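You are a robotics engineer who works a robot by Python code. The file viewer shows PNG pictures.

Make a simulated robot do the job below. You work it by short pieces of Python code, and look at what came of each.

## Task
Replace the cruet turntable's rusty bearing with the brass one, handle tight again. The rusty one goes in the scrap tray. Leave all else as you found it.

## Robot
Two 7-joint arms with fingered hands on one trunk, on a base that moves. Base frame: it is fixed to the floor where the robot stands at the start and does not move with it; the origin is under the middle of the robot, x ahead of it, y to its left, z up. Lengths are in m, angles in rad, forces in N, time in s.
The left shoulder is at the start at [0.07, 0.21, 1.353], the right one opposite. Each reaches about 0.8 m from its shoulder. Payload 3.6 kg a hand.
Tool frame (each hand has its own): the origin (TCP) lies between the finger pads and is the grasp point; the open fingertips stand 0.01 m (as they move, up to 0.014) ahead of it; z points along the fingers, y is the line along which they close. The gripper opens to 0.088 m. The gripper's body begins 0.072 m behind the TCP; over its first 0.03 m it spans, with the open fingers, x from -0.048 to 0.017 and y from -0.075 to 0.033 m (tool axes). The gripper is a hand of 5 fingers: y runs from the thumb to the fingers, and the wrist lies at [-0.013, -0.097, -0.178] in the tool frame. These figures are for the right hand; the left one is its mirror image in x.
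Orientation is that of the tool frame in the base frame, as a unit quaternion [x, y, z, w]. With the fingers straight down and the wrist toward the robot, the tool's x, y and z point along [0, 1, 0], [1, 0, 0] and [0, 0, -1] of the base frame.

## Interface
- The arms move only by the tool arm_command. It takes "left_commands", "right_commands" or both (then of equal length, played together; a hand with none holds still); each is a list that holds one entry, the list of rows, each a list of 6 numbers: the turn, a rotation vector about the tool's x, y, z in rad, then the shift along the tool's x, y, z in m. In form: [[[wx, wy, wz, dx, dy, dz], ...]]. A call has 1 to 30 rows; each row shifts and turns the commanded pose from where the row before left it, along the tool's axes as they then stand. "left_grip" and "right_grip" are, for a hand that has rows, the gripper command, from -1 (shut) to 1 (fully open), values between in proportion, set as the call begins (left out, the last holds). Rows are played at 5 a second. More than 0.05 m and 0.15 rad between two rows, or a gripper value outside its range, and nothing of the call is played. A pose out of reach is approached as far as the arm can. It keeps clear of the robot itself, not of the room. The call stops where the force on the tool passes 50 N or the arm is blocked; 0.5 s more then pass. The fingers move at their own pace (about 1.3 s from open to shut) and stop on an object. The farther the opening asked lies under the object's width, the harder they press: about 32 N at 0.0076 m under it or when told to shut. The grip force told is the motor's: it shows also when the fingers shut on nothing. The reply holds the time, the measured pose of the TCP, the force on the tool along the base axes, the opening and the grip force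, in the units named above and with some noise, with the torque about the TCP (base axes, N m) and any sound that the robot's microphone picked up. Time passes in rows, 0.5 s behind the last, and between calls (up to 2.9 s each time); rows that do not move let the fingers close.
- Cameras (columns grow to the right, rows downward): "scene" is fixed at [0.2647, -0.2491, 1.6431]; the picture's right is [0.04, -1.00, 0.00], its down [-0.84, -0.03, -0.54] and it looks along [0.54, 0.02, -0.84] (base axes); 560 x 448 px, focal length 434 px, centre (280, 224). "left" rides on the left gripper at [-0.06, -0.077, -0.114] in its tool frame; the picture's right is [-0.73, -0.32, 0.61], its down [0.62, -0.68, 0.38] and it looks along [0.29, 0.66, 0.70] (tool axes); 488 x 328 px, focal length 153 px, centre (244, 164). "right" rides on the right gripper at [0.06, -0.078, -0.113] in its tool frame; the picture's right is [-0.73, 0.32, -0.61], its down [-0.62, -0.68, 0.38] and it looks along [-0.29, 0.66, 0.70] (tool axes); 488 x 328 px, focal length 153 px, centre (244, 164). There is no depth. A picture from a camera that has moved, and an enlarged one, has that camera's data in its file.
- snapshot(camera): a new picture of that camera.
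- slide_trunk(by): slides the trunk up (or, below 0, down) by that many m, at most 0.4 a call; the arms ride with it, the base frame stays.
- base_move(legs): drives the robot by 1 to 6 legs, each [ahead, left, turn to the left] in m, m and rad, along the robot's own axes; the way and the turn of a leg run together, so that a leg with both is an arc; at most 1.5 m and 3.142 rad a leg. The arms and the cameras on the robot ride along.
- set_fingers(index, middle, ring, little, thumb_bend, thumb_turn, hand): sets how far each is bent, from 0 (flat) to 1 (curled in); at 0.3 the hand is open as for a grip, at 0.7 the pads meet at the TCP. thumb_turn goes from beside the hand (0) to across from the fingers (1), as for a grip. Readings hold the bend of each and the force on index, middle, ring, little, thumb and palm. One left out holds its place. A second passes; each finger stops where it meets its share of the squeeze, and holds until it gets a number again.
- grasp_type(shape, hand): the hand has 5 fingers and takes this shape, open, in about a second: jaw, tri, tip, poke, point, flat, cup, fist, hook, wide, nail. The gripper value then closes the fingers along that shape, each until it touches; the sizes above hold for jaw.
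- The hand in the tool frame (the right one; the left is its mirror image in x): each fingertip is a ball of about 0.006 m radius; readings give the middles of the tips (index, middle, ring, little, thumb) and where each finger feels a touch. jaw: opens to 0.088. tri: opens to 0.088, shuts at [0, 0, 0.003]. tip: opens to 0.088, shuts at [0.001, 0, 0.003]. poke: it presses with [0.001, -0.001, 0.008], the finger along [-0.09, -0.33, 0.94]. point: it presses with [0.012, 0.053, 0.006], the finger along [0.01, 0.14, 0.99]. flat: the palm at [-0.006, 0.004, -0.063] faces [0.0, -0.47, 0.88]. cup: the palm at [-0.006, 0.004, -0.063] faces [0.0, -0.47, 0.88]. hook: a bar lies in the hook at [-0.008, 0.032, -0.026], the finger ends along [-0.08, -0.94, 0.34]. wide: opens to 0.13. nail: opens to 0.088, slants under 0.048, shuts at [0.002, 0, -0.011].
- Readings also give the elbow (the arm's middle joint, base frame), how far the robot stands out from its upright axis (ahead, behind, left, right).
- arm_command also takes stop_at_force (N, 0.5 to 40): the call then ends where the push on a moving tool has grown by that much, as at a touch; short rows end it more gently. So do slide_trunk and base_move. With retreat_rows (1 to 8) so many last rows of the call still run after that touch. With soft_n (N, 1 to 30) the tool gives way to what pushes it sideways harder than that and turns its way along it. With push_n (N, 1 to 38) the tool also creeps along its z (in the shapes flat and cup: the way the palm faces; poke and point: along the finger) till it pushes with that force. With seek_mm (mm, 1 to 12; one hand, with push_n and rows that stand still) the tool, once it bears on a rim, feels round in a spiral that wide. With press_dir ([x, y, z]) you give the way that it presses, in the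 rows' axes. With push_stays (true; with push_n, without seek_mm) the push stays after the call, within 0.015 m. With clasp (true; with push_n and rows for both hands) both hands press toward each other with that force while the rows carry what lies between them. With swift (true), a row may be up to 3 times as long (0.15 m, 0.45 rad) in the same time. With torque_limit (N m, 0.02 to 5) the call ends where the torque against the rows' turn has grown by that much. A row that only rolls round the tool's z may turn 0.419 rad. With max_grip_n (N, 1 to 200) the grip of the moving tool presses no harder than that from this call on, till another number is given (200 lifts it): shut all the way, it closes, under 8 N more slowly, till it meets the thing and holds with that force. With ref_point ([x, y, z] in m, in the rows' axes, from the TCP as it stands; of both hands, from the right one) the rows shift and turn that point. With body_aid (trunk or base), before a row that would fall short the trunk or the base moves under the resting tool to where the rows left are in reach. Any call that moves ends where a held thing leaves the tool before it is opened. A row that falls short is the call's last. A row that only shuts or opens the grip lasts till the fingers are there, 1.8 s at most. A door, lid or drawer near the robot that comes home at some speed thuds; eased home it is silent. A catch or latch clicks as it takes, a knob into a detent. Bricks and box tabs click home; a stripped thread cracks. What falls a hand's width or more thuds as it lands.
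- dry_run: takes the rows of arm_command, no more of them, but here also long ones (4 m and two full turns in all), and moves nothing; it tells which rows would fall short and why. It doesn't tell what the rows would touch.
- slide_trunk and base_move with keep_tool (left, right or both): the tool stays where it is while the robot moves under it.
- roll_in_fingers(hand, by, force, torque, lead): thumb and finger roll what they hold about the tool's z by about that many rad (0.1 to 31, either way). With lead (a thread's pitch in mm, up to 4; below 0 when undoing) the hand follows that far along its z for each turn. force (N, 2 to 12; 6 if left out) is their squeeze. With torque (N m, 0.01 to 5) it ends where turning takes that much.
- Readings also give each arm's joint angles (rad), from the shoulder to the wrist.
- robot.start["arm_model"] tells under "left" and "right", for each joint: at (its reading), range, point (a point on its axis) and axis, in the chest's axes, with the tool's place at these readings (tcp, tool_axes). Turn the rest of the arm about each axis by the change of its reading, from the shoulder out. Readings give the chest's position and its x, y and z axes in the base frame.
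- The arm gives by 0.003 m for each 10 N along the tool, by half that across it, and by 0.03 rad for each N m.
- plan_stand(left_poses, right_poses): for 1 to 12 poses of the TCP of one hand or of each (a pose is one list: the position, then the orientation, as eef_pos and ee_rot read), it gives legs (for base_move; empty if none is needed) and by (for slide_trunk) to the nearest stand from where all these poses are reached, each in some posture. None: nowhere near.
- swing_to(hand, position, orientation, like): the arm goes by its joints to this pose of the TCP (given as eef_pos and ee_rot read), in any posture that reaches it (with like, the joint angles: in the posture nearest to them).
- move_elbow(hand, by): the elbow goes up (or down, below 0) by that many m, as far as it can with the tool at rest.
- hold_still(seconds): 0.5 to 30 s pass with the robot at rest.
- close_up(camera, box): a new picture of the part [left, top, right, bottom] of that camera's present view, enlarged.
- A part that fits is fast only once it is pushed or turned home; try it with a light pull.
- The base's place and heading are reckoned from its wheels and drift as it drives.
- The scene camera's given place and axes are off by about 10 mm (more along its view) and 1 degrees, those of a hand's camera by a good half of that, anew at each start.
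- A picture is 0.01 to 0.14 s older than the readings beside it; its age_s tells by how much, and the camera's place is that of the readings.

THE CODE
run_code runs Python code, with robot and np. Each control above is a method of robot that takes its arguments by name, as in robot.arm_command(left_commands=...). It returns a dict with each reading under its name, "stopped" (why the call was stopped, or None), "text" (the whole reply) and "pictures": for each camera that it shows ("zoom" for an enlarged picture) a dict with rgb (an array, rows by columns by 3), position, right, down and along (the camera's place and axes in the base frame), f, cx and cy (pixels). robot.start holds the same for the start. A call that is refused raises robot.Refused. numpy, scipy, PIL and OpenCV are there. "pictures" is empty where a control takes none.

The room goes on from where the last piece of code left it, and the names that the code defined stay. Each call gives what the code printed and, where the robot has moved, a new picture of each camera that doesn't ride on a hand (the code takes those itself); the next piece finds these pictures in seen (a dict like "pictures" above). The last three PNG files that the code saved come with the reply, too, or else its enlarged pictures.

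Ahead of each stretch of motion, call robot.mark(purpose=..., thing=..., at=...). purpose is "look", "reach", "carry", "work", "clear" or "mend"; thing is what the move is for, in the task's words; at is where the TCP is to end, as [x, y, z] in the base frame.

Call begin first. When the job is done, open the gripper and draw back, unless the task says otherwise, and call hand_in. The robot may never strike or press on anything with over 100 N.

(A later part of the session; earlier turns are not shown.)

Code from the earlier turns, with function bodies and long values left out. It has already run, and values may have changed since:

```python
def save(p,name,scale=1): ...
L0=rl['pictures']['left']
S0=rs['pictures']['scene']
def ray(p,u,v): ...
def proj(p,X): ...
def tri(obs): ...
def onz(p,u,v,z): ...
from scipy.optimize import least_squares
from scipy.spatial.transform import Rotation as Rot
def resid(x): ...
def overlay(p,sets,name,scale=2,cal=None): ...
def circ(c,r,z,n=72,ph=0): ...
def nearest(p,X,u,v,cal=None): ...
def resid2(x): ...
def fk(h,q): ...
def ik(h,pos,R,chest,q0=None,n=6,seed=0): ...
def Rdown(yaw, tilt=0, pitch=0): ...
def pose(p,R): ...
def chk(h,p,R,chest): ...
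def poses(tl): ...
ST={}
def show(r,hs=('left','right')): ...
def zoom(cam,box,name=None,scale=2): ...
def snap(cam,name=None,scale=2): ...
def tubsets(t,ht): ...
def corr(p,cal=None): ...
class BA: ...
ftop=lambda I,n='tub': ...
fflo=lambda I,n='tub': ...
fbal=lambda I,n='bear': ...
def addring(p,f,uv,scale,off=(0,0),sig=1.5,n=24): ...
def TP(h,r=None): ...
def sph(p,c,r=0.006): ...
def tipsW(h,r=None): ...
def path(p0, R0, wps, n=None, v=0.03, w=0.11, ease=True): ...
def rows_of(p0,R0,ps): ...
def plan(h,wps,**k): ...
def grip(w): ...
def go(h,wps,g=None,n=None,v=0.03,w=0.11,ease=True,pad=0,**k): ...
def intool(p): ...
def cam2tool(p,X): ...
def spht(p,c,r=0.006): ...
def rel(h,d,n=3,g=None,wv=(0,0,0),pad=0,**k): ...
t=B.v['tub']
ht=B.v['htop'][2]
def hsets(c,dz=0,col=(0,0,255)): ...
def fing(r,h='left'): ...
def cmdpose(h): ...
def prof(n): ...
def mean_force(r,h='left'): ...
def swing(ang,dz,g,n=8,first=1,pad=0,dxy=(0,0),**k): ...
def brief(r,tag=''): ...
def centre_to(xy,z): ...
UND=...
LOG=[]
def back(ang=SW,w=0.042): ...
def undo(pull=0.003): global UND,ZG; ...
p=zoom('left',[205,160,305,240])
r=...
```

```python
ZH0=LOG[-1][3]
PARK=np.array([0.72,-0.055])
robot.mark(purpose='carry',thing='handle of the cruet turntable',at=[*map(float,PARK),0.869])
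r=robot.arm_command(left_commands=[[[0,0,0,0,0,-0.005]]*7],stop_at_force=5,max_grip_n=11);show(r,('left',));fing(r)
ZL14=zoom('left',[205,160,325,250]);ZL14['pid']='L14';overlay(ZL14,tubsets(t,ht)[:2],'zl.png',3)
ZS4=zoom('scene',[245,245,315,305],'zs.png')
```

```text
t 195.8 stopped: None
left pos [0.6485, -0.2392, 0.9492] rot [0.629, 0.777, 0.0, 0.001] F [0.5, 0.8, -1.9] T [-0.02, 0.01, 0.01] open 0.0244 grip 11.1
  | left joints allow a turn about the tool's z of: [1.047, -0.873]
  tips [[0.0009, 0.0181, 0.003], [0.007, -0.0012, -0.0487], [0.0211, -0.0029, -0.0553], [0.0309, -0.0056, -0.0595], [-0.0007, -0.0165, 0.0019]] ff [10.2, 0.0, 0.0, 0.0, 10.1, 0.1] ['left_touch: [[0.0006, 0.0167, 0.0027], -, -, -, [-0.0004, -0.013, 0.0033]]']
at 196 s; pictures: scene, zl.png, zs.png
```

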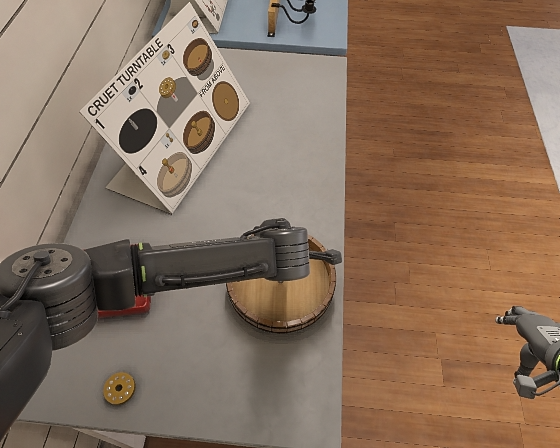

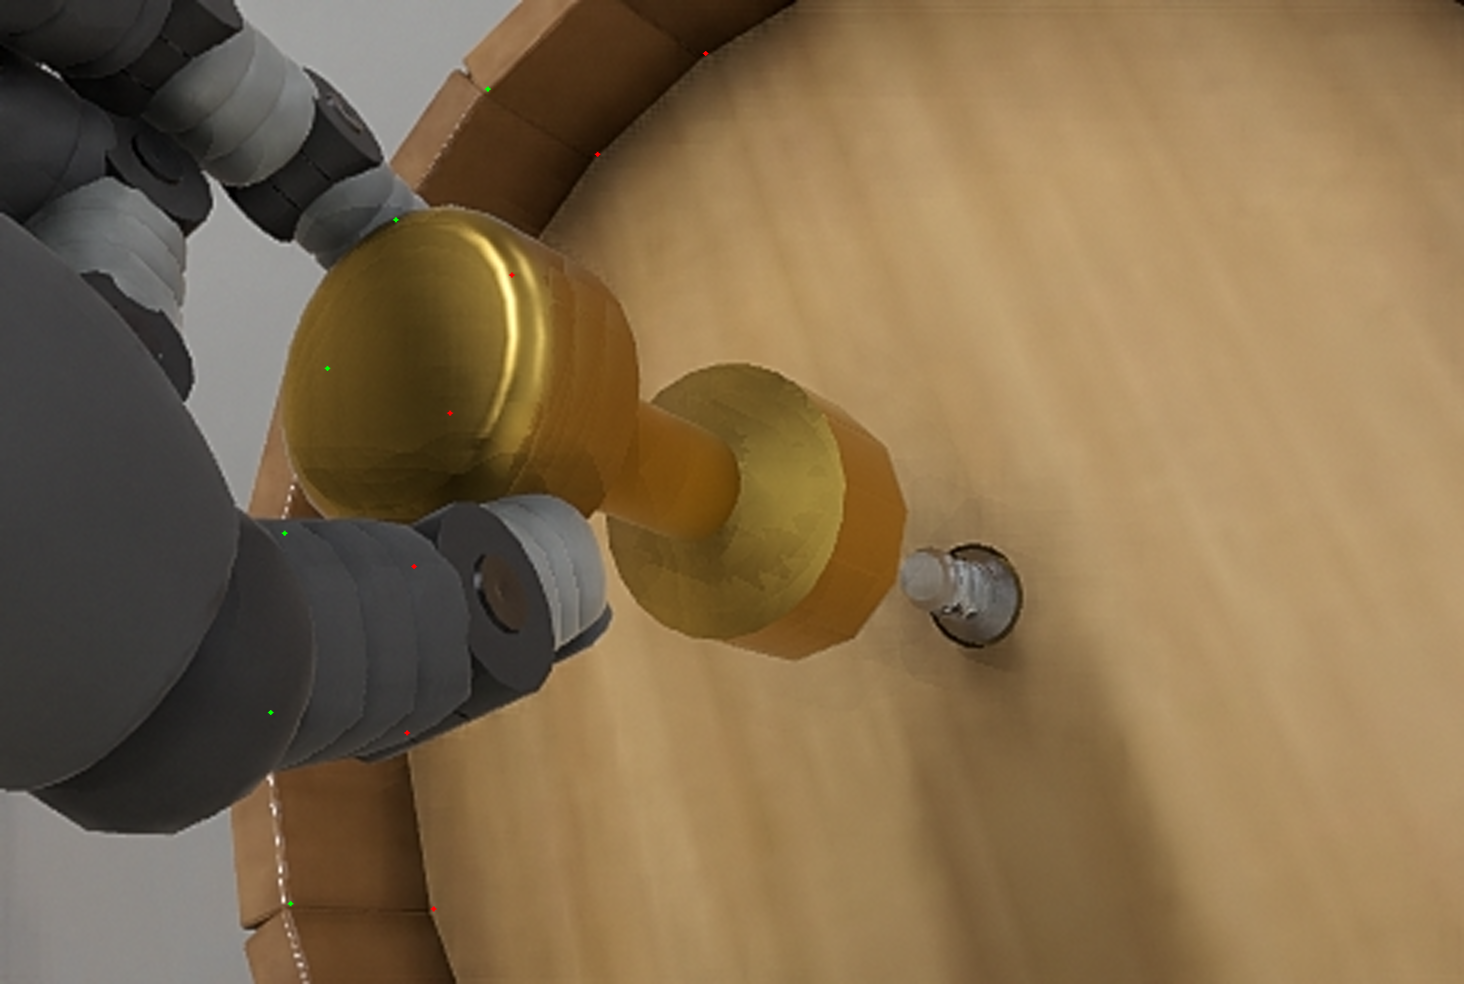

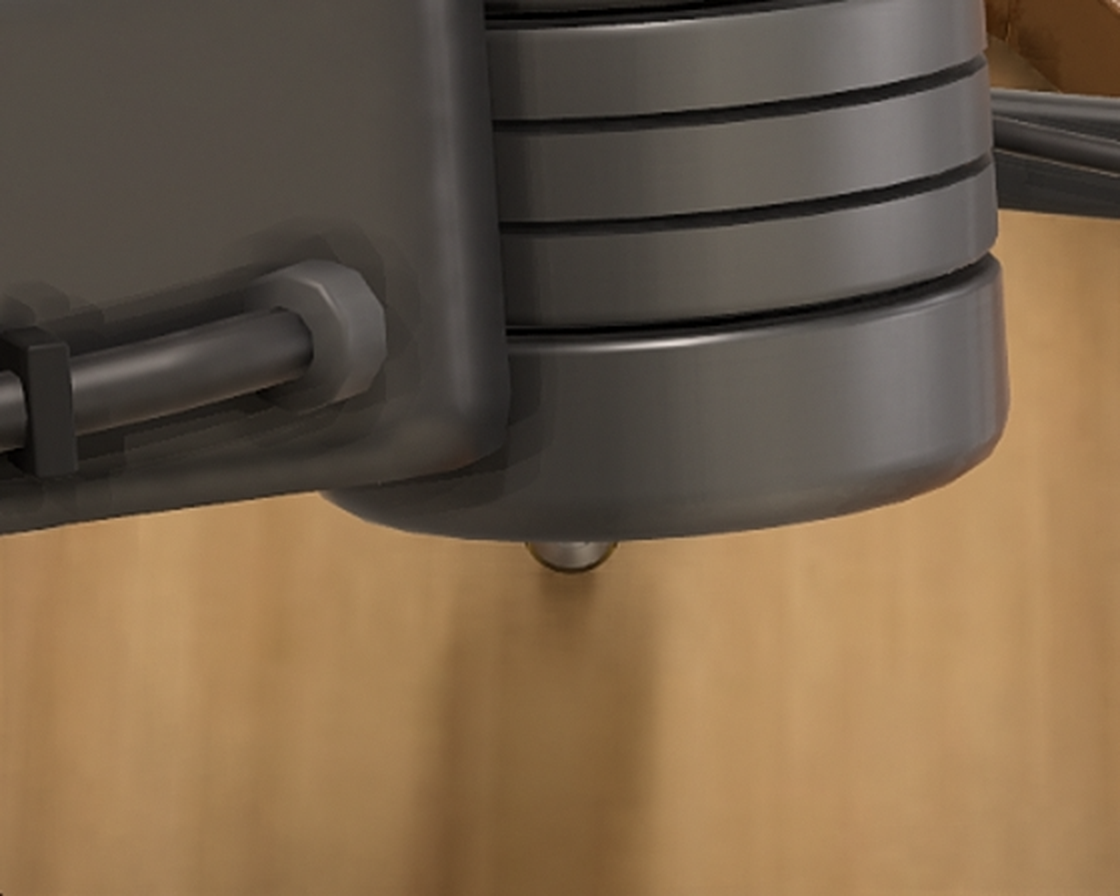

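```python
RP=Rdown(-0.15)
wps=[([0.672,-0.175,0.960],Rdown(0.08)),([0.708,-0.085,0.948],Rdown(-0.1)),([*PARK,0.905],RP),([*PARK,0.880],RP)]
print(robot.dry_run(left_commands=[plan('left',wps,v=0.022)])['text'])
r=go('left',wps,v=0.022);fing(r)
ZL15=zoom('left',[205,160,325,250],'zl.png');ZL15['pid']='L15'
r=robot.arm_command(left_commands=[[[0,0,0,0,0,0.002]]*10],stop_at_force=2.5);show(r,('left',));fing(r);print(cmdpose('left'))
ZL16=zoom('left',[205,160,325,250],'zl2.png');ZL16['pid']='L16'
```

```text
every row is in reach
left fingertips at the last pose, as now bent (base frame): [[0.74, -0.057, 0.877], [0.72, -0.048, 0.929], [0.721, -0.034, 0.935], [0.721, -0.024, 0.939], [0.704, -0.054, 0.878]]
t 199.2 stopped: None
left pos [0.7218, -0.0573, 0.8799] rot [0.758, 0.652, 0.002, 0.001] F [0.3, -0.3, -2.0] T [0.02, 0.04, 0.02] open 0.0254 grip 10.9
  | left joints allow a turn about the tool's z of: [0.175, -1.222]
  err mm [ 1.8 -2.3 -0.1] rot [ 0.0011 -0.0043 -0.0001]
  tips [[0.0, 0.0193, 0.0035], [0.007, -0.0012, -0.0487], [0.0211, -0.0029, -0.0553], [0.0309, -0.0056, -0.0595], [-0.0003, -0.0177, 0.0019]] ff [10.3, 0.1, 0.0, 0.0, 10.3, 0.0] ['left_touch: [[0.0006, 0.0169, 0.0034], -, -, -, [-0.0012, -0.0144, 0.0019]]']
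t 201.6 stopped: stopped in row 10 (left hand): the force on the tool changed by as much as was asked; the commanded pose now lies on the row's line, as far along as the tool got
left pos [0.7207, -0.0545, 0.866] rot [0.758, 0.652, 0.002, 0.001] F [-0.3, -0.2, -2.2] T [-0.02, 0.02, -0.02] open 0.0249 grip 10.8
  | left joints allow a turn about the tool's z of: [0.175, -1.222]
  | stopped in row 10 (left hand): the force on the tool changed by as much as was asked; the commanded pose now lies on the row's line, as far along as the tool got
  tips [[0.0, 0.0193, 0.0035], [0.007, -0.0012, -0.0487], [0.0211, -0.0029, -0.0553], [0.0309, -0.0056, -0.0595], [0.0002, -0.0186, 0.0033]] ff [10.2, 0.1, 0.0, 0.1, 10.4, 0.0] ['left_touch: [[-0.0001, 0.016, 0.0037], -, -, -, [0.0003, -0.0136, 0.0025]]']
[ 0.7211 -0.0553  0.866 ]
at 202 s; pictures: scene, zl.png, zl2.png
```

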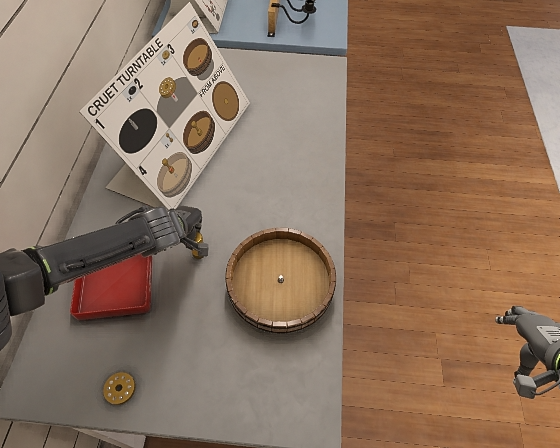

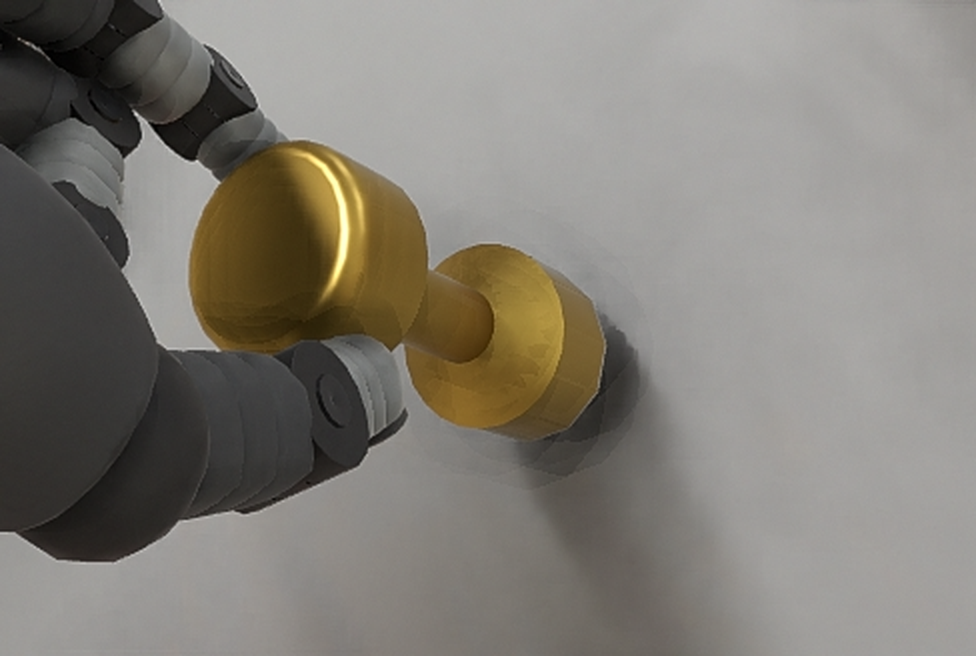

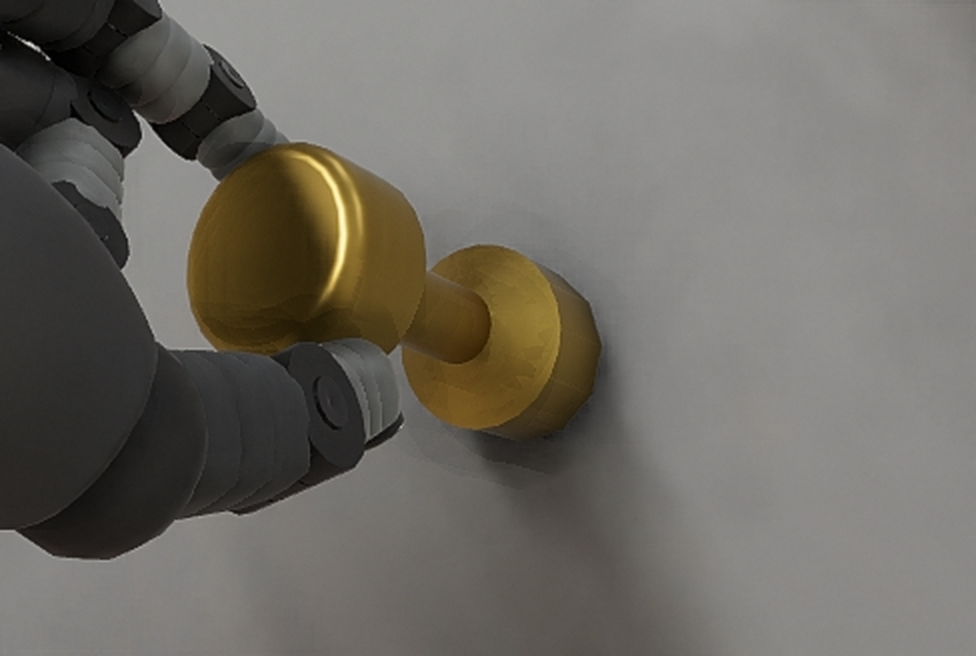

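```python
robot.mark(purpose='clear',thing='handle of the cruet turntable',at=[*map(float,PARK),0.915])
r=robot.arm_command(left_commands=[[[0,0,0,0,0,0.0012]]]);ST.update({k:v for k,v in r.items() if k not in('pictures','text')});brief(r,'seat')
PARKCMD=cmdpose('left');print(PARKCMD)
r=robot.arm_command(left_commands=[[[0]*6]+[[0,0,0,0,0,-a] for a in (0.008,0.015,0.017,0.01)]],left_grip=grip(0.05));show(r,('left',))
ZL17=zoom('left',[205,160,325,250],'zl.png');ZL17['pid']='L17'
ZS5=zoom('scene',[245,245,315,305],'zs.png')
TILT=0.25;RM=0.1058
SP=np.array([0.6494,-0.2398])
RLt,RRt=Rdown(-np.pi/2,TILT),Rdown(np.pi/2,-TILT)
def plan2(wl,wr,n):
    return plan('left',wl,n=n),plan('right',wr,n=n)
wl=[([0.69,-0.09,0.925],Rdown(-0.8,0.1)),([SP[0],SP[1]+RM,0.895],RLt)]
wr=[([0.59,-0.44,0.945],Rdown(0.9,-0.15)),([SP[0],SP[1]-RM,0.895],RRt)]
a,b_=plan2(wl,wr,16);print(np.abs(np.array(a)).max(0),np.abs(np.array(b_)).max(0))
print(robot.dry_run(left_commands=[a],right_commands=[b_])['text'])
```

```text
seat t 202.0 None p [ 0.7203 -0.0543  0.8657] yaw -0.15 F [-0.1 -0.2  0.1] Tz 0.03 op 0.0253 ['left_touch: [[0.0004, 0.0161, 0.0032], -, -, -, [0.0004, -0.0136, 0.0027]]']
[ 0.7211 -0.0553  0.864 ]
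t 204.5 stopped: None
left pos [0.7217, -0.0565, 0.9142] rot [0.758, 0.652, 0.002, 0.0] F [1.0, -0.2, 1.1] T [0.02, 0.02, 0.02] open 0.0499 grip 0.1
  | left joints allow a turn about the tool's z of: [0.349, -1.396]
[0.0192 0.0204 0.1097 0.0084 0.0037 0.0035] [0.0238 0.0196 0.1216 0.0171 0.0235 0.0088]
every row is in reach
left fingertips at the last pose, as now bent (base frame): [[0.649, -0.164, 0.893], [0.645, -0.13, 0.936], [0.657, -0.127, 0.947], [0.666, -0.126, 0.954], [0.649, -0.101, 0.893]]
right fingertips at the last pose, as now bent (base frame): [[0.644, -0.296, 0.893], [0.658, -0.295, 0.895], [0.671, -0.295, 0.902], [0.679, -0.297, 0.92], [0.649, -0.395, 0.895]]
at 205 s; pictures: scene, zl.png, zs.png
```

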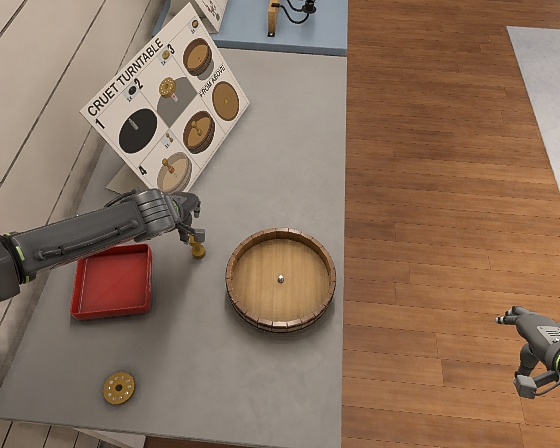

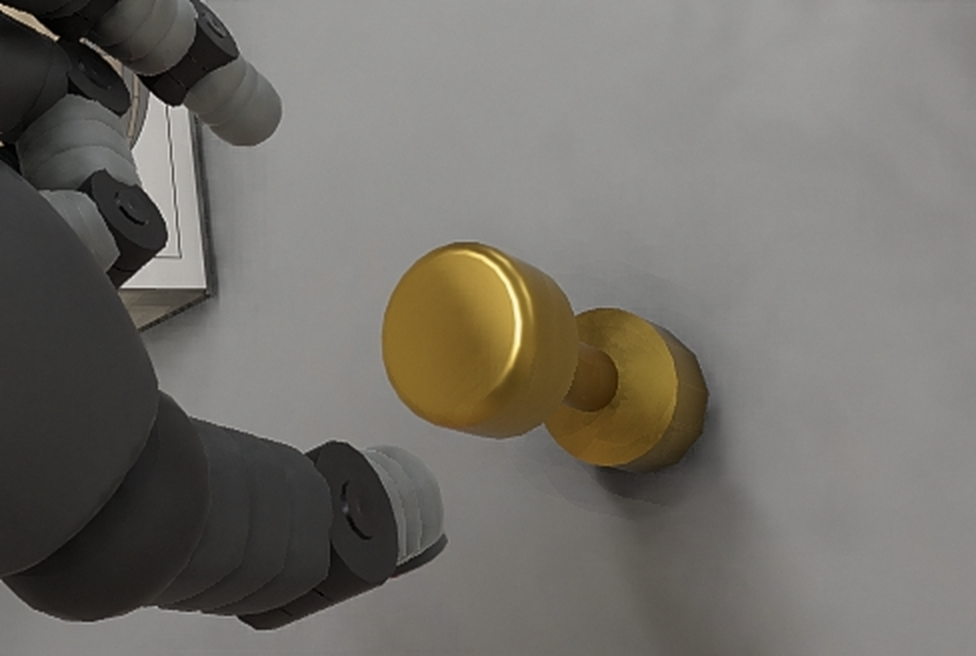

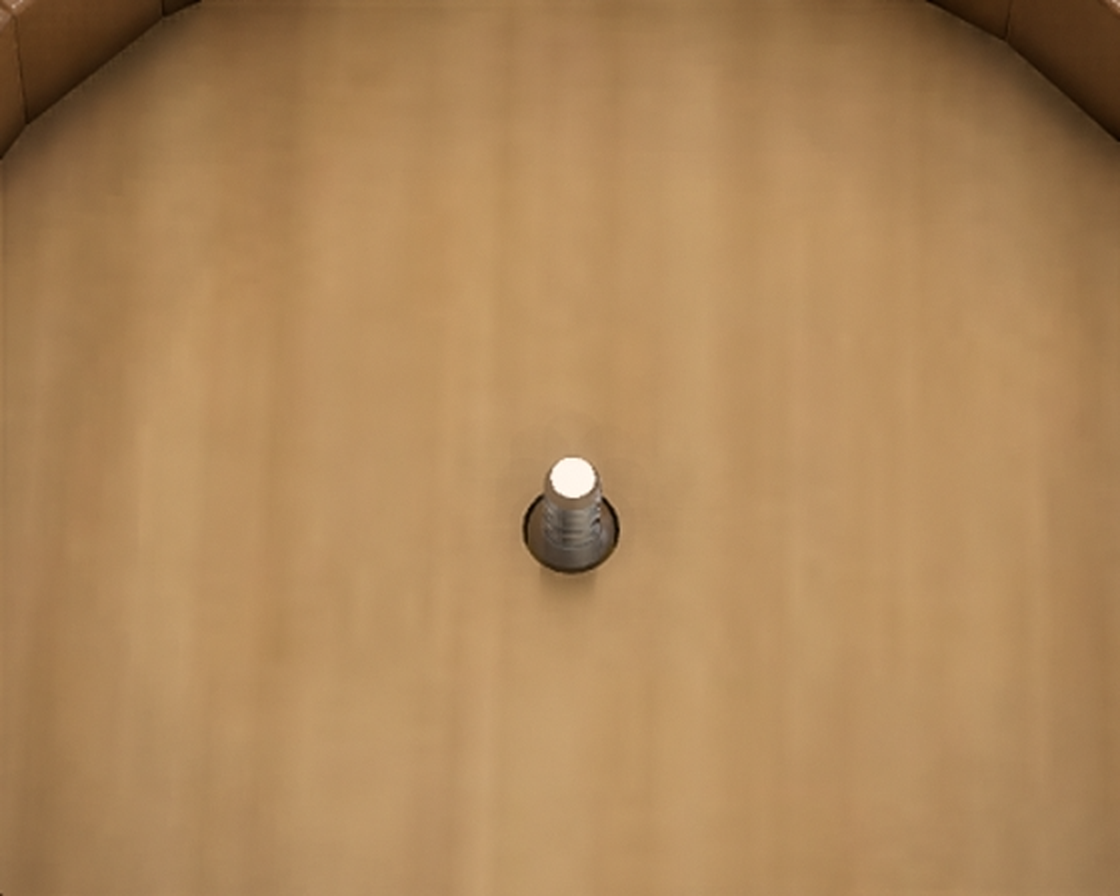

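```python
def upd(r): ST.update({k:v for k,v in r.items() if k not in('pictures','text')});return r
def TPc(h): return cmdpose(h),TP(h)[1]
def planc(h,wps,**k):
    p0,R0=TPc(h);return rows_of(p0,R0,path(p0,R0,wps,**k))
robot.mark(purpose='reach',thing='tub of the cruet turntable',at=[float(SP[0]),float(SP[1]+RM),0.850])
r=upd(robot.grasp_type(shape='tri',hand='left'));print(r['left_fingertips'])
r=upd(robot.grasp_type(shape='tri',hand='right'));print(r['right_fingertips'])
a,b_=planc('left',wl,n=16),planc('right',wr,n=16)
r=robot.arm_command(left_commands=[a],right_commands=[b_],left_grip=grip(0.04),right_grip=grip(0.04));show(r);fing(r,'left');fing(r,'right')
print(cmdpose('left'),cmdpose('right'),r['left_joint angles'],r['right_joint angles'],r['left_elbow'],r['right_elbow'])
L18=snap('left');L18['pid']='L18';R18=snap('right');R18['pid']='R18'
overlay(L18,tubsets(t,ht)[:2],'l.png',3);overlay(R18,tubsets(t,ht)[:2],'r.png',3)
```

```text
[[-0.007, 0.0493, 0.0025], [0.0078, 0.0448, 0.0034], [0.021, -0.0062, -0.0473], [0.0309, -0.0073, -0.0517], [-0.0002, -0.0498, 0.0016]]
[[0.0073, 0.0497, 0.0023], [-0.0073, 0.0499, 0.0028], [-0.0213, -0.0058, -0.0415], [-0.0308, -0.0072, -0.0465], [0.0004, -0.0502, 0.0015]]
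t 211.1 stopped: None
left pos [0.6493, -0.1324, 0.8953] rot [0.993, 0.0, 0.121, 0.001] F [-0.4, 0.9, 0.4] T [0.02, -0.01, -0.02] open 0.0398 grip 0.1
right pos [0.6501, -0.3465, 0.8948] rot [0.002, 0.992, -0.003, 0.122] F [0.4, 0.4, 0.3] T [0.0, 0.04, 0.02] open 0.0402 grip 0.1
  | left joints allow a turn about the tool's z of: [1.047, -0.175]
  | right joints allow a turn about the tool's z of: [2.094, -2.094]
  tips [[-0.0073, 0.0263, 0.0048], [0.0062, 0.0266, 0.0024], [0.0216, -0.006, -0.0459], [0.0311, -0.0068, -0.0512], [-0.0009, -0.027, 0.0029]] ff [0.0, 0.1, 0.1, 0.1, 0.0, 0.1] []
  tips [[0.0067, 0.0256, 0.003], [-0.0072, 0.0254, 0.0031], [-0.0212, -0.0057, -0.0474], [-0.0308, -0.007, -0.051], [0.0009, -0.0273, 0.0019]] ff [0.0, 0.0, 0.0, 0.0, 0.0, 0.0] []
[ 0.6487 -0.1338  0.8955] [ 0.6494 -0.3461  0.8942] [1.072, 0.469, -1.669, 1.176, 1.824, -0.552, -1.258] [0.661, 0.55, -0.883, 1.194, 1.429, -0.963, -1.44] [0.414, 0.1315, 1.2072] [0.3489, -0.5433, 1.1451]
at 211 s; pictures: scene, l.png, r.png
```

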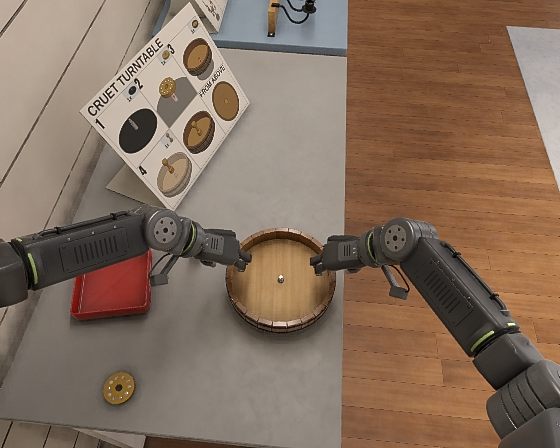

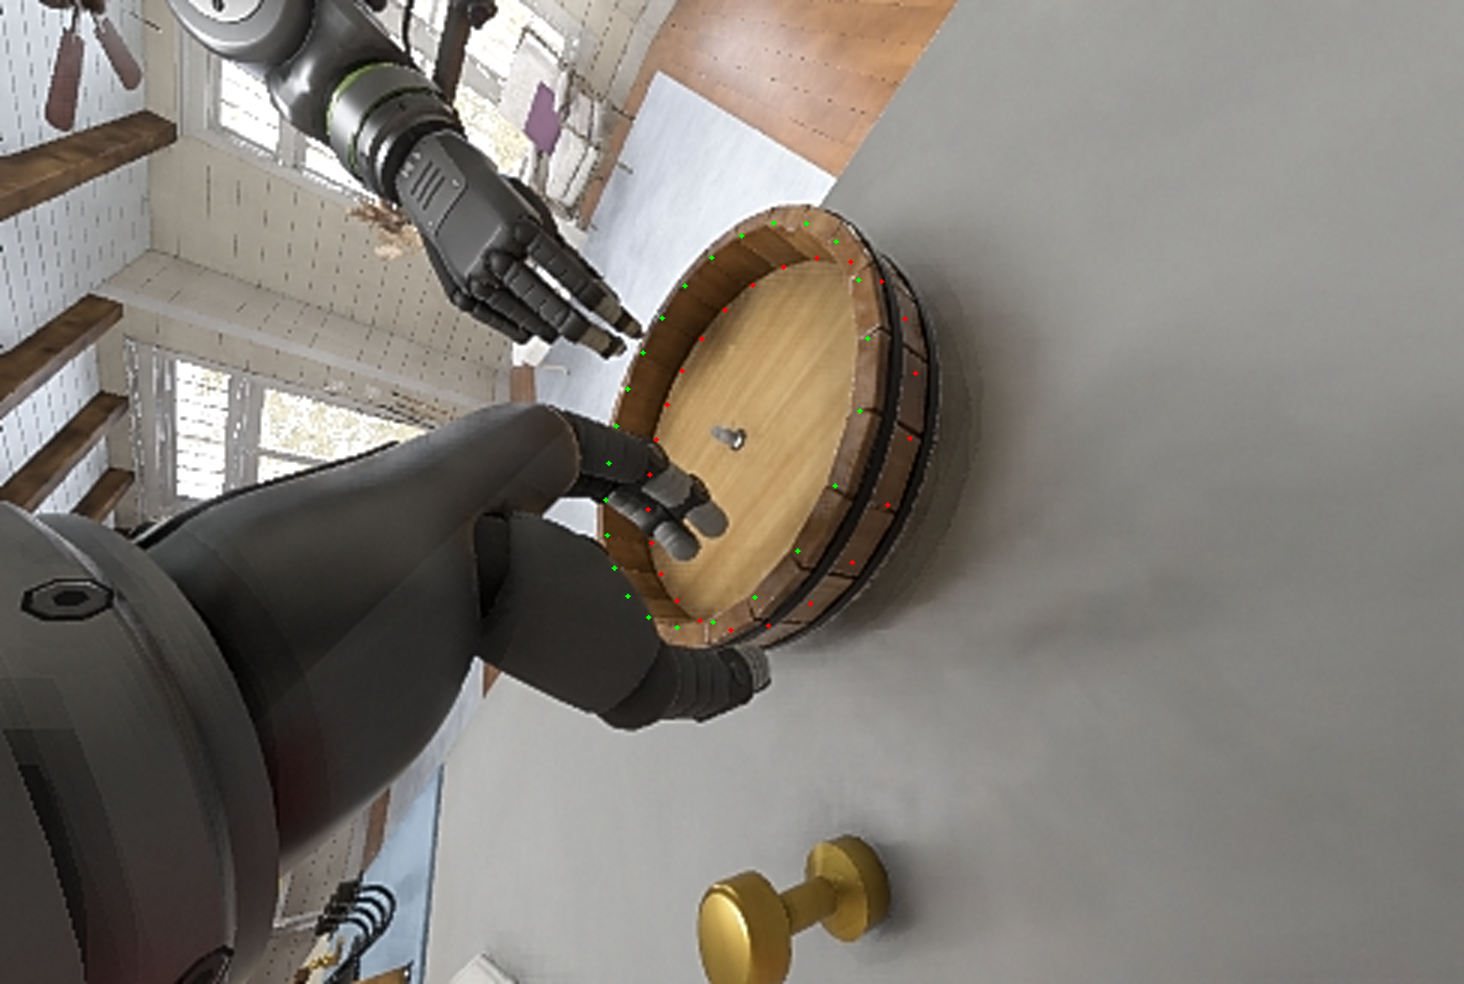

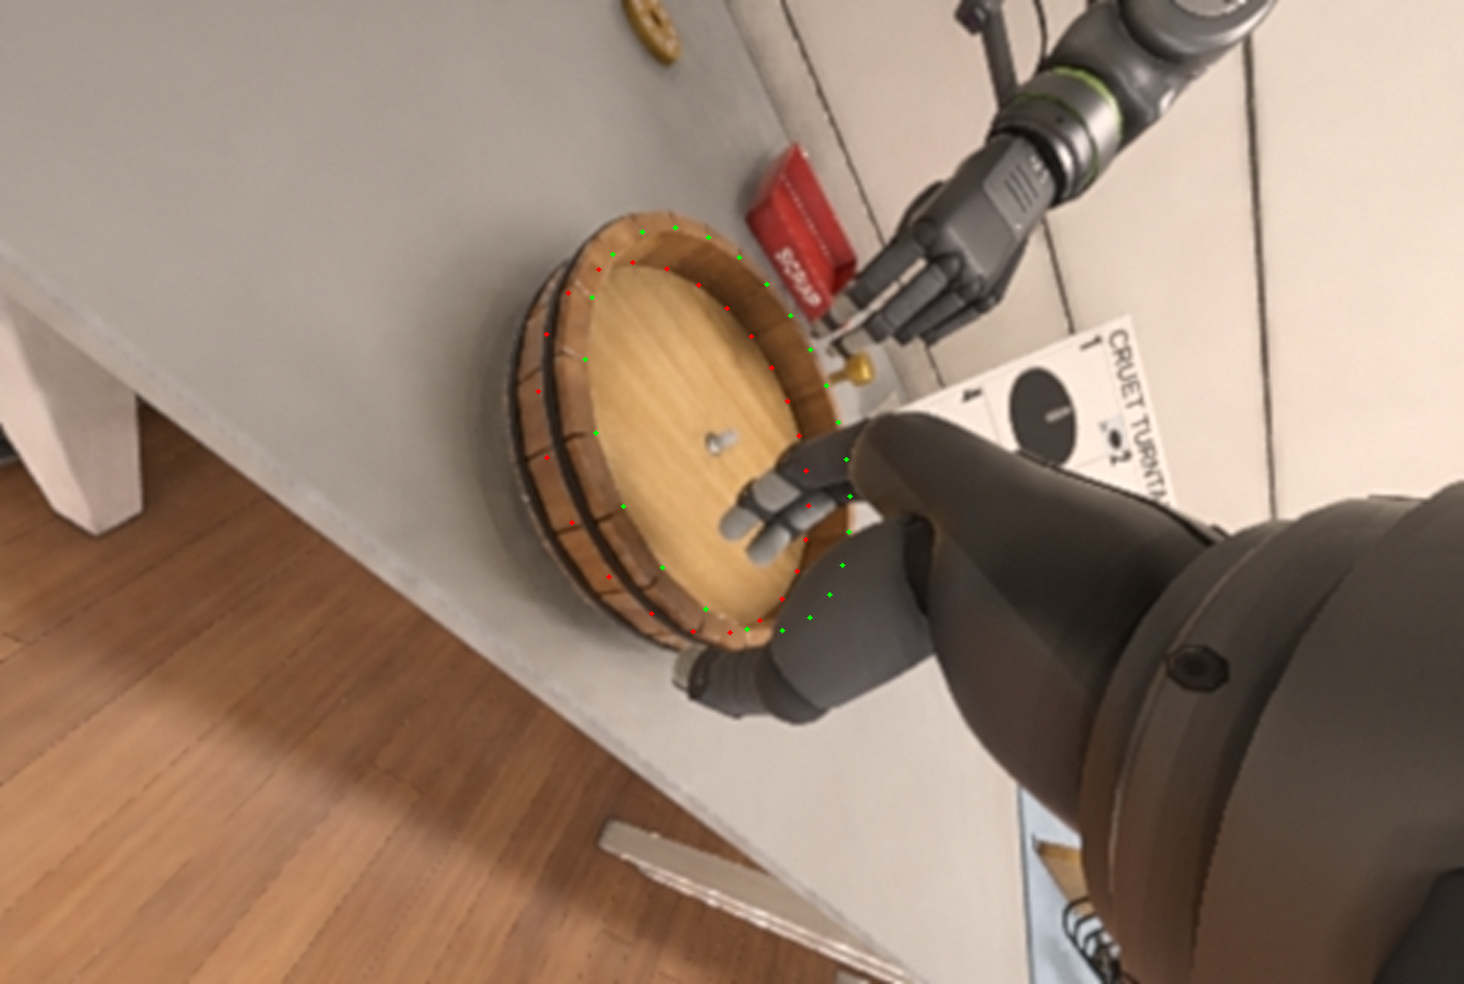

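```python
def plane(p,a,b_):
    q=corr(p);o,d1=ray(q,a[0]/2,a[1]/2);_,d2=ray(q,b_[0]/2,b_[1]/2);n=np.cross(d1,d2);return o,n/np.linalg.norm(n)
Ls=[plane(L0,(0,212),(305,15)),plane(L0,(218,308),(265,188)),plane(L0,(347,215),(347,640))]
Ss=[plane(S0,(0,60),(55,0)),plane(S0,(0,365),(185,128)),plane(S0,(0,650),(182,255))]
for i,(o1,n1) in enumerate(Ls):
    for j,(o2,n2) in enumerate(Ss):
        X=np.linalg.solve(np.array([n1,n2,[1,0,0]]),[n1@o1,n2@o2,0.4]);print(i,j,X,np.cross(n1,n2)/np.linalg.norm(np.cross(n1,n2)))
def simelbow(h,q,ps,ch):
    q=np.array(q,float);out=[]
    for p,R in ps:
        for it in range(6):
            p0,R0,_=fk(h,q);e=np.r_[p-ch-p0,Rot.from_matrix(R@R0.T).as_rotvec()*.2];J=np.zeros((6,7))
            for k in range(7):
                d=q.copy();d[k]+=1e-5;p1,R1_,_=fk(h,d);J[:,k]=np.r_[p1-p0,Rot.from_matrix(R1_@R0.T).as_rotvec()*.2]/1e-5
            q+=np.linalg.pinv(J)@e
        out.append(fk(h,q)[2][3]+ch)
    return np.array(out),q
ch=np.array(ST['chest position']);T2=np.array([0.447,-0.19])
p0,R0=TP('left')
print(simelbow('left',ST['left_joint angles'],path(p0,R0,[([T2[0],T2[1]+RM,0.89],RLt),([T2[0],T2[1]+RM,0.82],RLt)],n=8),ch))
p0,R0=TP('right')
print(simelbow('right',ST['right_joint angles'],path(p0,R0,[([T2[0],T2[1]-RM,0.89],RRt),([T2[0],T2[1]-RM,0.82],RRt)],n=8),ch))
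```

```text
0 0 [0.4    0.343  1.1996] [-0.9936  0.1119  0.018 ]
0 1 [0.4    0.2163 1.1586] [-0.9854  0.1663  0.0357]
0 2 [0.4    0.1091 1.124 ] [-0.999  0.044 -0.004]
1 0 [0.4    0.6635 0.9598] [-0.9849  0.1708 -0.027 ]
1 1 [0.4    0.3681 1.0055] [-0.9712  0.2355 -0.037 ]
1 2 [0.4    0.1687 1.0364] [-0.9989  0.0465 -0.0077]
2 0 [ 0.4     3.7162 -1.3241] [ 0.7952 -0.5218  0.309 ]
2 1 [0.4    0.9126 0.4565] [ 0.8758 -0.4182  0.241 ]
2 2 [0.4    0.2977 0.8471] [ 0.9992 -0.039  -0.0034]
(array([[0.4099, 0.1599, 1.2191],
       [0.3986, 0.1888, 1.2343],
       [0.3793, 0.2141, 1.2378],
       [0.3509, 0.2352, 1.2273],
       [0.3341, 0.2451, 1.2216],
       [0.3312, 0.245 , 1.2177],
       [0.3325, 0.233 , 1.2002],
       [0.3338, 0.2204, 1.1848]]), array([ 0.8241,  0.8085, -1.8635,  1.7382,  0.6844, -0.2516, -0.2881]))
(array([[ 0.3275, -0.5633,  1.1398],
       [ 0.2985, -0.5853,  1.1379],
       [ 0.2719, -0.6014,  1.1379],
       [ 0.2512, -0.6103,  1.1373],
       [ 0.2391, -0.6135,  1.1361],
       [ 0.2364, -0.6125,  1.1343],
       [ 0.2354, -0.6019,  1.1241],
       [ 0.2363, -0.5909,  1.1151]]), array([ 0.217 ,  0.7385, -1.0364,  1.7345,  0.9804, -0.6142, -1.0091]))
at 211 s; pictures: none, as the robot has not moved
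```

```python
r=robot.move_elbow(hand='left',by=-0.085);show(r,('left',));print(r['left_elbow'],r['left_joint angles'])
ch=np.array(ST['chest position']);p0,R0=TP('left')
print(simelbow('left',ST['left_joint angles'],path(p0,R0,[([T2[0],T2[1]+RM,0.89],RLt),([T2[0],T2[1]+RM,0.82],RLt)],n=6),ch))
print(cmdpose('left'),cmdpose('right'))
```

```text
t 212.5 stopped: None
left pos [0.6494, -0.1326, 0.8952] rot [0.993, 0.0, 0.12, 0.001] F [0.2, -0.5, -0.1] T [0.04, 0.04, -0.03] open 0.0398 grip 0.1
[0.3655, 0.1043, 1.1295] [0.679, 0.361, -0.906, 1.173, 1.255, -0.948, -1.279]
(array([[0.3309, 0.1462, 1.1199],
       [0.2852, 0.1887, 1.1199],
       [0.2479, 0.2177, 1.1275],
       [0.2309, 0.229 , 1.1326],
       [0.2289, 0.2214, 1.1249],
       [0.2296, 0.2064, 1.1123]]), array([ 0.186 ,  0.7405, -0.9887,  1.7386,  0.9954, -0.6356, -1.0474]))
[ 0.6487 -0.1338  0.8955] [ 0.6494 -0.3461  0.8942]
at 212 s; pictures: scene
```

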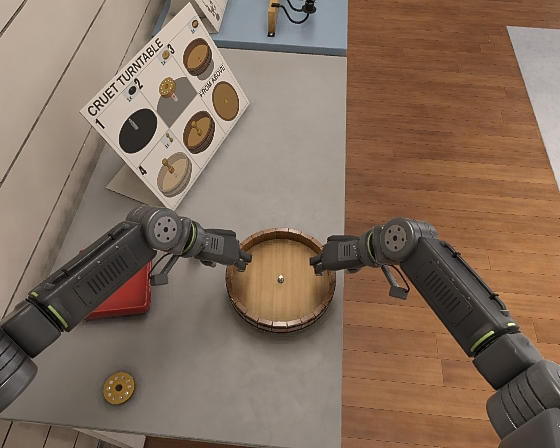

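```python
Rs=[plane(R18,(1247*2/3,35*2/3),(1272*2/3,520*2/3)),plane(R18,(1045*2/3,225*2/3),(1075*2/3,330*2/3)),plane(R18,(783*2/3,0),(875*2/3,230*2/3))]
for k in range(3):
    for nm,(o1,n1) in (('L',Ls[k]),('S',Ss[k])):
        o2,n2=Rs[k];print(k,nm,np.linalg.solve(np.array([n1,n2,[1,0,0]]),[n1@o1,n2@o2,0.4]),np.cross(n1,n2)/np.linalg.norm(np.cross(n1,n2)))
def nullmove(h,q,dz,ch):
    q=np.array(q,float);P,R,pts=fk(h,q);z0=pts[3][2]
    f=lambda x:(lambda o:np.r_[(o[0]-P)*10,Rot.from_matrix(o[1]@R.T).as_rotvec(),(o[2][3][2]-z0-dz)])(fk(h,x))
    return least_squares(f,q).x
for dz in (0,-0.025,-0.04):
    q=nullmove('left',ST['left_joint angles'],dz,ch);print(dz,q,fk('left',q)[2][3]+ch)
    for T in ((0.447,-0.19),(0.44,-0.235)):
        e,qq=simelbow('left',q,path(p0,R0,[([T[0],T[1]+RM,0.885],RLt),([T[0],T[1]+RM,0.82],RLt)],n=6),ch);print('  ',T,e[e[:,1].argmax()],qq)
```

```text
0 L [0.4    0.4095 1.221 ] [-0.9825  0.1817  0.0407]
0 S [0.4    0.3399 1.2019] [ 0.9939 -0.1086 -0.0205]
1 L [0.4    0.3365 1.0104] [ 0.9927 -0.1189  0.0189]
1 S [0.4    0.3625 1.0112] [ 0.9763 -0.2156  0.0159]
2 L [0.4    0.2945 0.8491] [-0.9997  0.0063  0.0241]
2 S [0.4    0.2966 0.8487] [ 0.9994 -0.0279 -0.0197]
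0 [ 0.679  0.361 -0.906  1.173  1.255 -0.948 -1.279] [0.3682 0.1043 1.1301]
   (0.447, -0.19) [0.2308 0.2275 1.1312] [ 0.1852  0.7401 -0.9876  1.7386  0.9954 -0.6362 -1.0481]
   (0.44, -0.235) [0.2393 0.2005 1.1104] [ 0.2027  0.6448 -1.0379  1.7437  0.8281 -0.6681 -0.8946]
-0.025 [ 0.5588  0.2392 -0.6082  1.173   1.0418 -1.1084 -1.363 ] [0.3493 0.0739 1.1051]
   (0.447, -0.19) [0.1803 0.1827 1.0882] [-0.0519  0.5539 -0.6053  1.7386  0.9415 -0.8662 -1.278 ]
   (0.44, -0.235) [0.1863 0.1561 1.0734] [-0.0278  0.4761 -0.6839  1.7437  0.8051 -0.8663 -1.1606]
-0.04 [ 0.4837  0.095  -0.3417  1.173   0.8351 -1.2458 -1.4718] [0.3357 0.0367 1.0901]
   (0.447, -0.19) [0.1417 0.1122 1.0561] [-0.1846  0.3048 -0.3002  1.7386  0.8319 -1.0919 -1.4984]
   (0.44, -0.235) [0.1437 0.0885 1.0493] [-0.1744  0.2449 -0.391   1.7437  0.7217 -1.0621 -1.408 ]
at 212 s; pictures: none, as the robot has not moved
```

```python
r=upd(robot.move_elbow(hand='left',by=-0.025));print(r['left_elbow'])
def both(dl,dr=None,n=4,pad=0,first=0,g=None,flat=False,**k):
    dr=dl if dr is None else dr;pr=np.full(n,1/n) if flat else prof(n);a={}
    for h,d in (('left',dl),('right',dr)):
        R=RLt if h=='left' else RRt
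        a[h+'_commands']=[[[0]*6]*first+[[0,0,0]+[float(v) for v in R.T@np.array(d)*q] for q in pr]+[[0]*6]*pad]
        if g is not None:a[h+'_grip']=g
    r=robot.arm_command(**a,**k);show(r);fing(r,'left');fing(r,'right');return r
ZGT=0.851
cl,cr=cmdpose('left'),cmdpose('right')
r=both(np.array([SP[0],SP[1]+RM,ZGT])-cl,np.array([SP[0],SP[1]-RM,ZGT])-cr,n=5,g=grip(0.032))
r=robot.arm_command(left_commands=[[[0]*6]*3],right_commands=[[[0]*6]*3],left_grip=-1,right_grip=-1,max_grip_n=14);show(r);fing(r,'left');fing(r,'right')
TUBCMD=(cmdpose('left'),cmdpose('right'));print(TUBCMD)
ZL19=zoom('left',[200,110,330,220],'zl.png');ZR19=zoom('right',[158,110,288,220],'zr.png');ZS19=zoom('scene',[215,220,345,340],'zs.png')
```

```text
[0.3496, 0.0794, 1.1075]
t 214.8 stopped: None
left pos [0.6484, -0.1344, 0.8517] rot [0.993, 0.0, 0.121, 0.001] F [-1.0, 0.0, 0.0] T [0.0, -0.01, 0.01] open 0.0318 grip 0.1
right pos [0.6497, -0.3459, 0.8516] rot [0.002, 0.993, -0.002, 0.122] F [1.0, 0.5, -0.4] T [0.04, 0.01, -0.03] open 0.0317 grip 0.0
  | left joints allow a turn about the tool's z of: [0.698, -1.222]
  | right joints allow a turn about the tool's z of: [1.745, -0.873]
  tips [[-0.008, 0.0202, 0.0033], [0.0069, 0.0214, 0.0035], [0.0216, -0.006, -0.0459], [0.0308, -0.0069, -0.0521], [-0.0002, -0.0235, 0.0035]] ff [0.0, 0.0, 0.0, 0.1, 0.0, 0.0] []
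  tips [[0.0068, 0.0214, 0.0037], [-0.0076, 0.0222, 0.0035], [-0.0208, -0.0055, -0.0461], [-0.0295, -0.0066, -0.0516], [0.0002, -0.0234, 0.0019]] ff [0.0, 0.0, 0.0, 0.0, 0.0, 0.1] []
t 217.3 stopped: None
left pos [0.6496, -0.1353, 0.8497] rot [0.993, 0.0, 0.121, 0.002] F [-0.8, -3.0, -0.2] T [-0.05, -0.01, -0.01] open 0.0051 grip 13.9
right pos [0.6493, -0.3461, 0.8507] rot [0.002, 0.992, -0.002, 0.122] F [0.8, 2.3, -0.8] T [0.01, 0.01, -0.01] open 0.0053 grip 13.7
  | left joints allow a turn about the tool's z of: [0.698, -1.222]
  | right joints allow a turn about the tool's z of: [1.745, -0.873]
  tips [[-0.0064, 0.009, 0.0048], [0.0072, 0.0091, 0.004], [0.0206, -0.0063, -0.0533], [0.0313, -0.0057, -0.0581], [0.0005, -0.0074, 0.0029]] ff [7.3, 7.4, 0.0, 0.0, 11.6, 0.0] ['left_mean force: [-0.19, -1.94, 0.01]', 'left_touch: [[-0.0072, 0.0058, 0.0031], [0.0074, 0.0055, 0.004], -, -, [0.0001, -0.0035, 0.0025]]']
  tips [[0.0084, 0.0085, 0.0045], [-0.0073, 0.0075, 0.0031], [-0.0196, -0.0057, -0.0534], [-0.0302, -0.0069, -0.058], [0.0, -0.0091, 0.0021]] ff [7.3, 7.6, 0.0, 0.0, 11.9, 0.0] ['right_mean force: [0.13, 1.42, 0.08]', 'right_touch: [[0.0082, 0.0046, 0.0036], [-0.0067, 0.0059, 0.0024], -, -, [-0.0006, -0.0051, 0.0027]]']
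(array([ 0.6491, -0.1339,  0.8511]), array([ 0.6495, -0.3461,  0.8511]))
at 217 s; pictures: scene, zl.png, zr.png, zs.png
```

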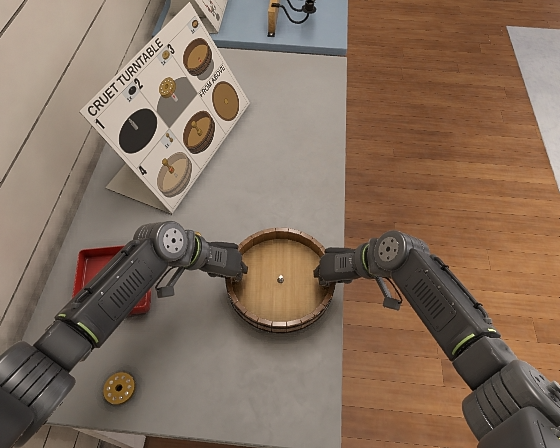

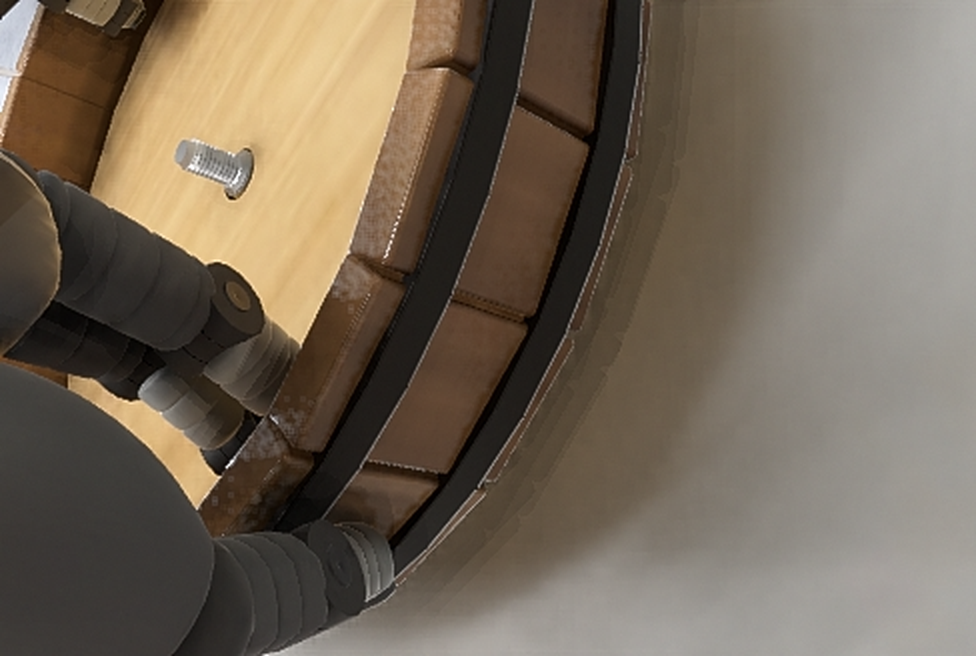

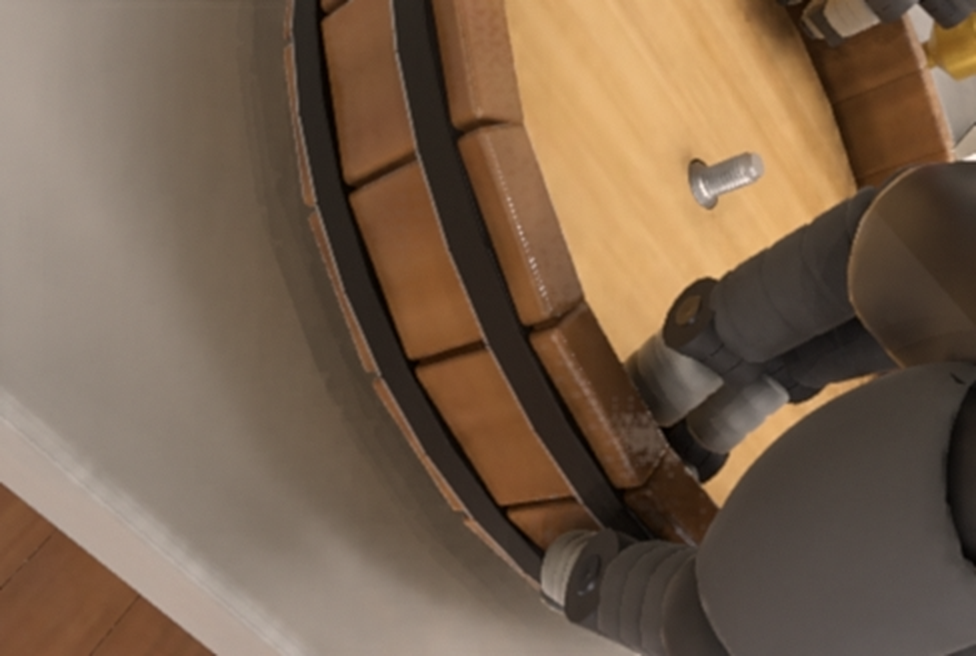

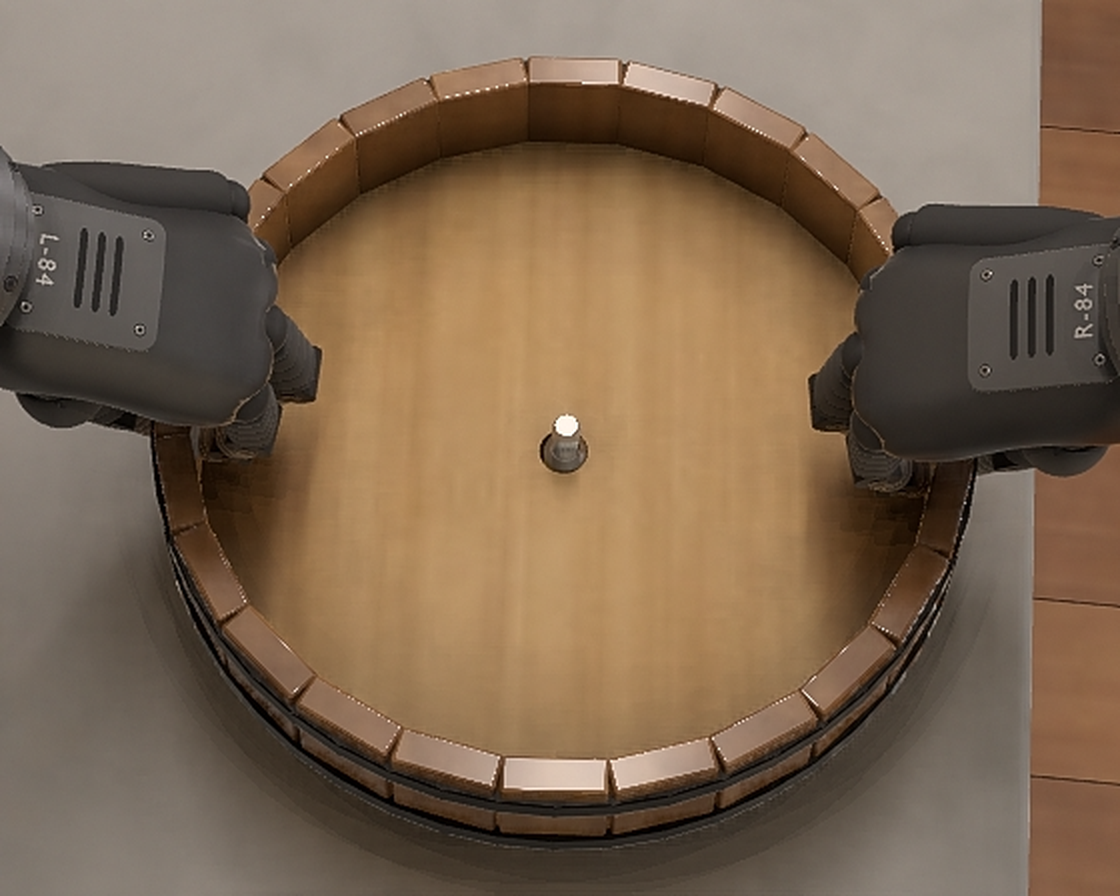

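```python
T2=np.array([0.44,-0.225])
robot.mark(purpose='carry',thing='tub of the cruet turntable',at=[float(T2[0]),float(T2[1]+RM),0.82])
r=both([0,0,0.040],n=8,flat=True,stop_at_force=9)
ZL20=zoom('left',[200,110,330,220],'zl.png');ZR20=zoom('right',[158,110,288,220],'zr.png');ZS20=zoom('scene',[215,210,345,340],'zs.png')
```

```text
t 219.3 stopped: None
left pos [0.649, -0.134, 0.8889] rot [0.993, 0.0, 0.12, 0.001] F [0.4, -3.0, -2.2] T [0.0, 0.02, -0.03] open 0.0049 grip 14.0
right pos [0.65, -0.3451, 0.8883] rot [0.002, 0.992, -0.002, 0.122] F [0.3, 4.1, -2.4] T [0.03, 0.03, 0.04] open 0.0055 grip 14.2
  | left joints allow a turn about the tool's z of: [1.047, -1.396]
  | right joints allow a turn about the tool's z of: [1.92, -1.92]
  tips [[-0.0064, 0.009, 0.0048], [0.0072, 0.0091, 0.004], [0.0212, -0.0039, -0.0556], [0.0313, -0.0042, -0.0589], [0.0005, -0.0074, 0.0029]] ff [7.7, 7.5, 0.0, 0.0, 11.3, 0.1] ['left_touch: [[-0.0067, 0.0058, 0.0042], [0.0075, 0.0059, 0.004], -, -, [0.0, -0.0044, 0.0025]]']
  tips [[0.0084, 0.0085, 0.0045], [-0.0055, 0.0078, 0.0023], [-0.0202, -0.0036, -0.0552], [-0.0315, -0.0052, -0.0591], [0.0, -0.0091, 0.0021]] ff [7.2, 7.9, 0.0, 0.0, 11.3, 0.0] ['right_touch: [[0.0078, 0.0056, 0.0043], [-0.0064, 0.0057, 0.0022], -, -, [-0.0001, -0.0057, 0.0026]]']
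at 219 s; pictures: scene, zl.png, zr.png, zs.png
```

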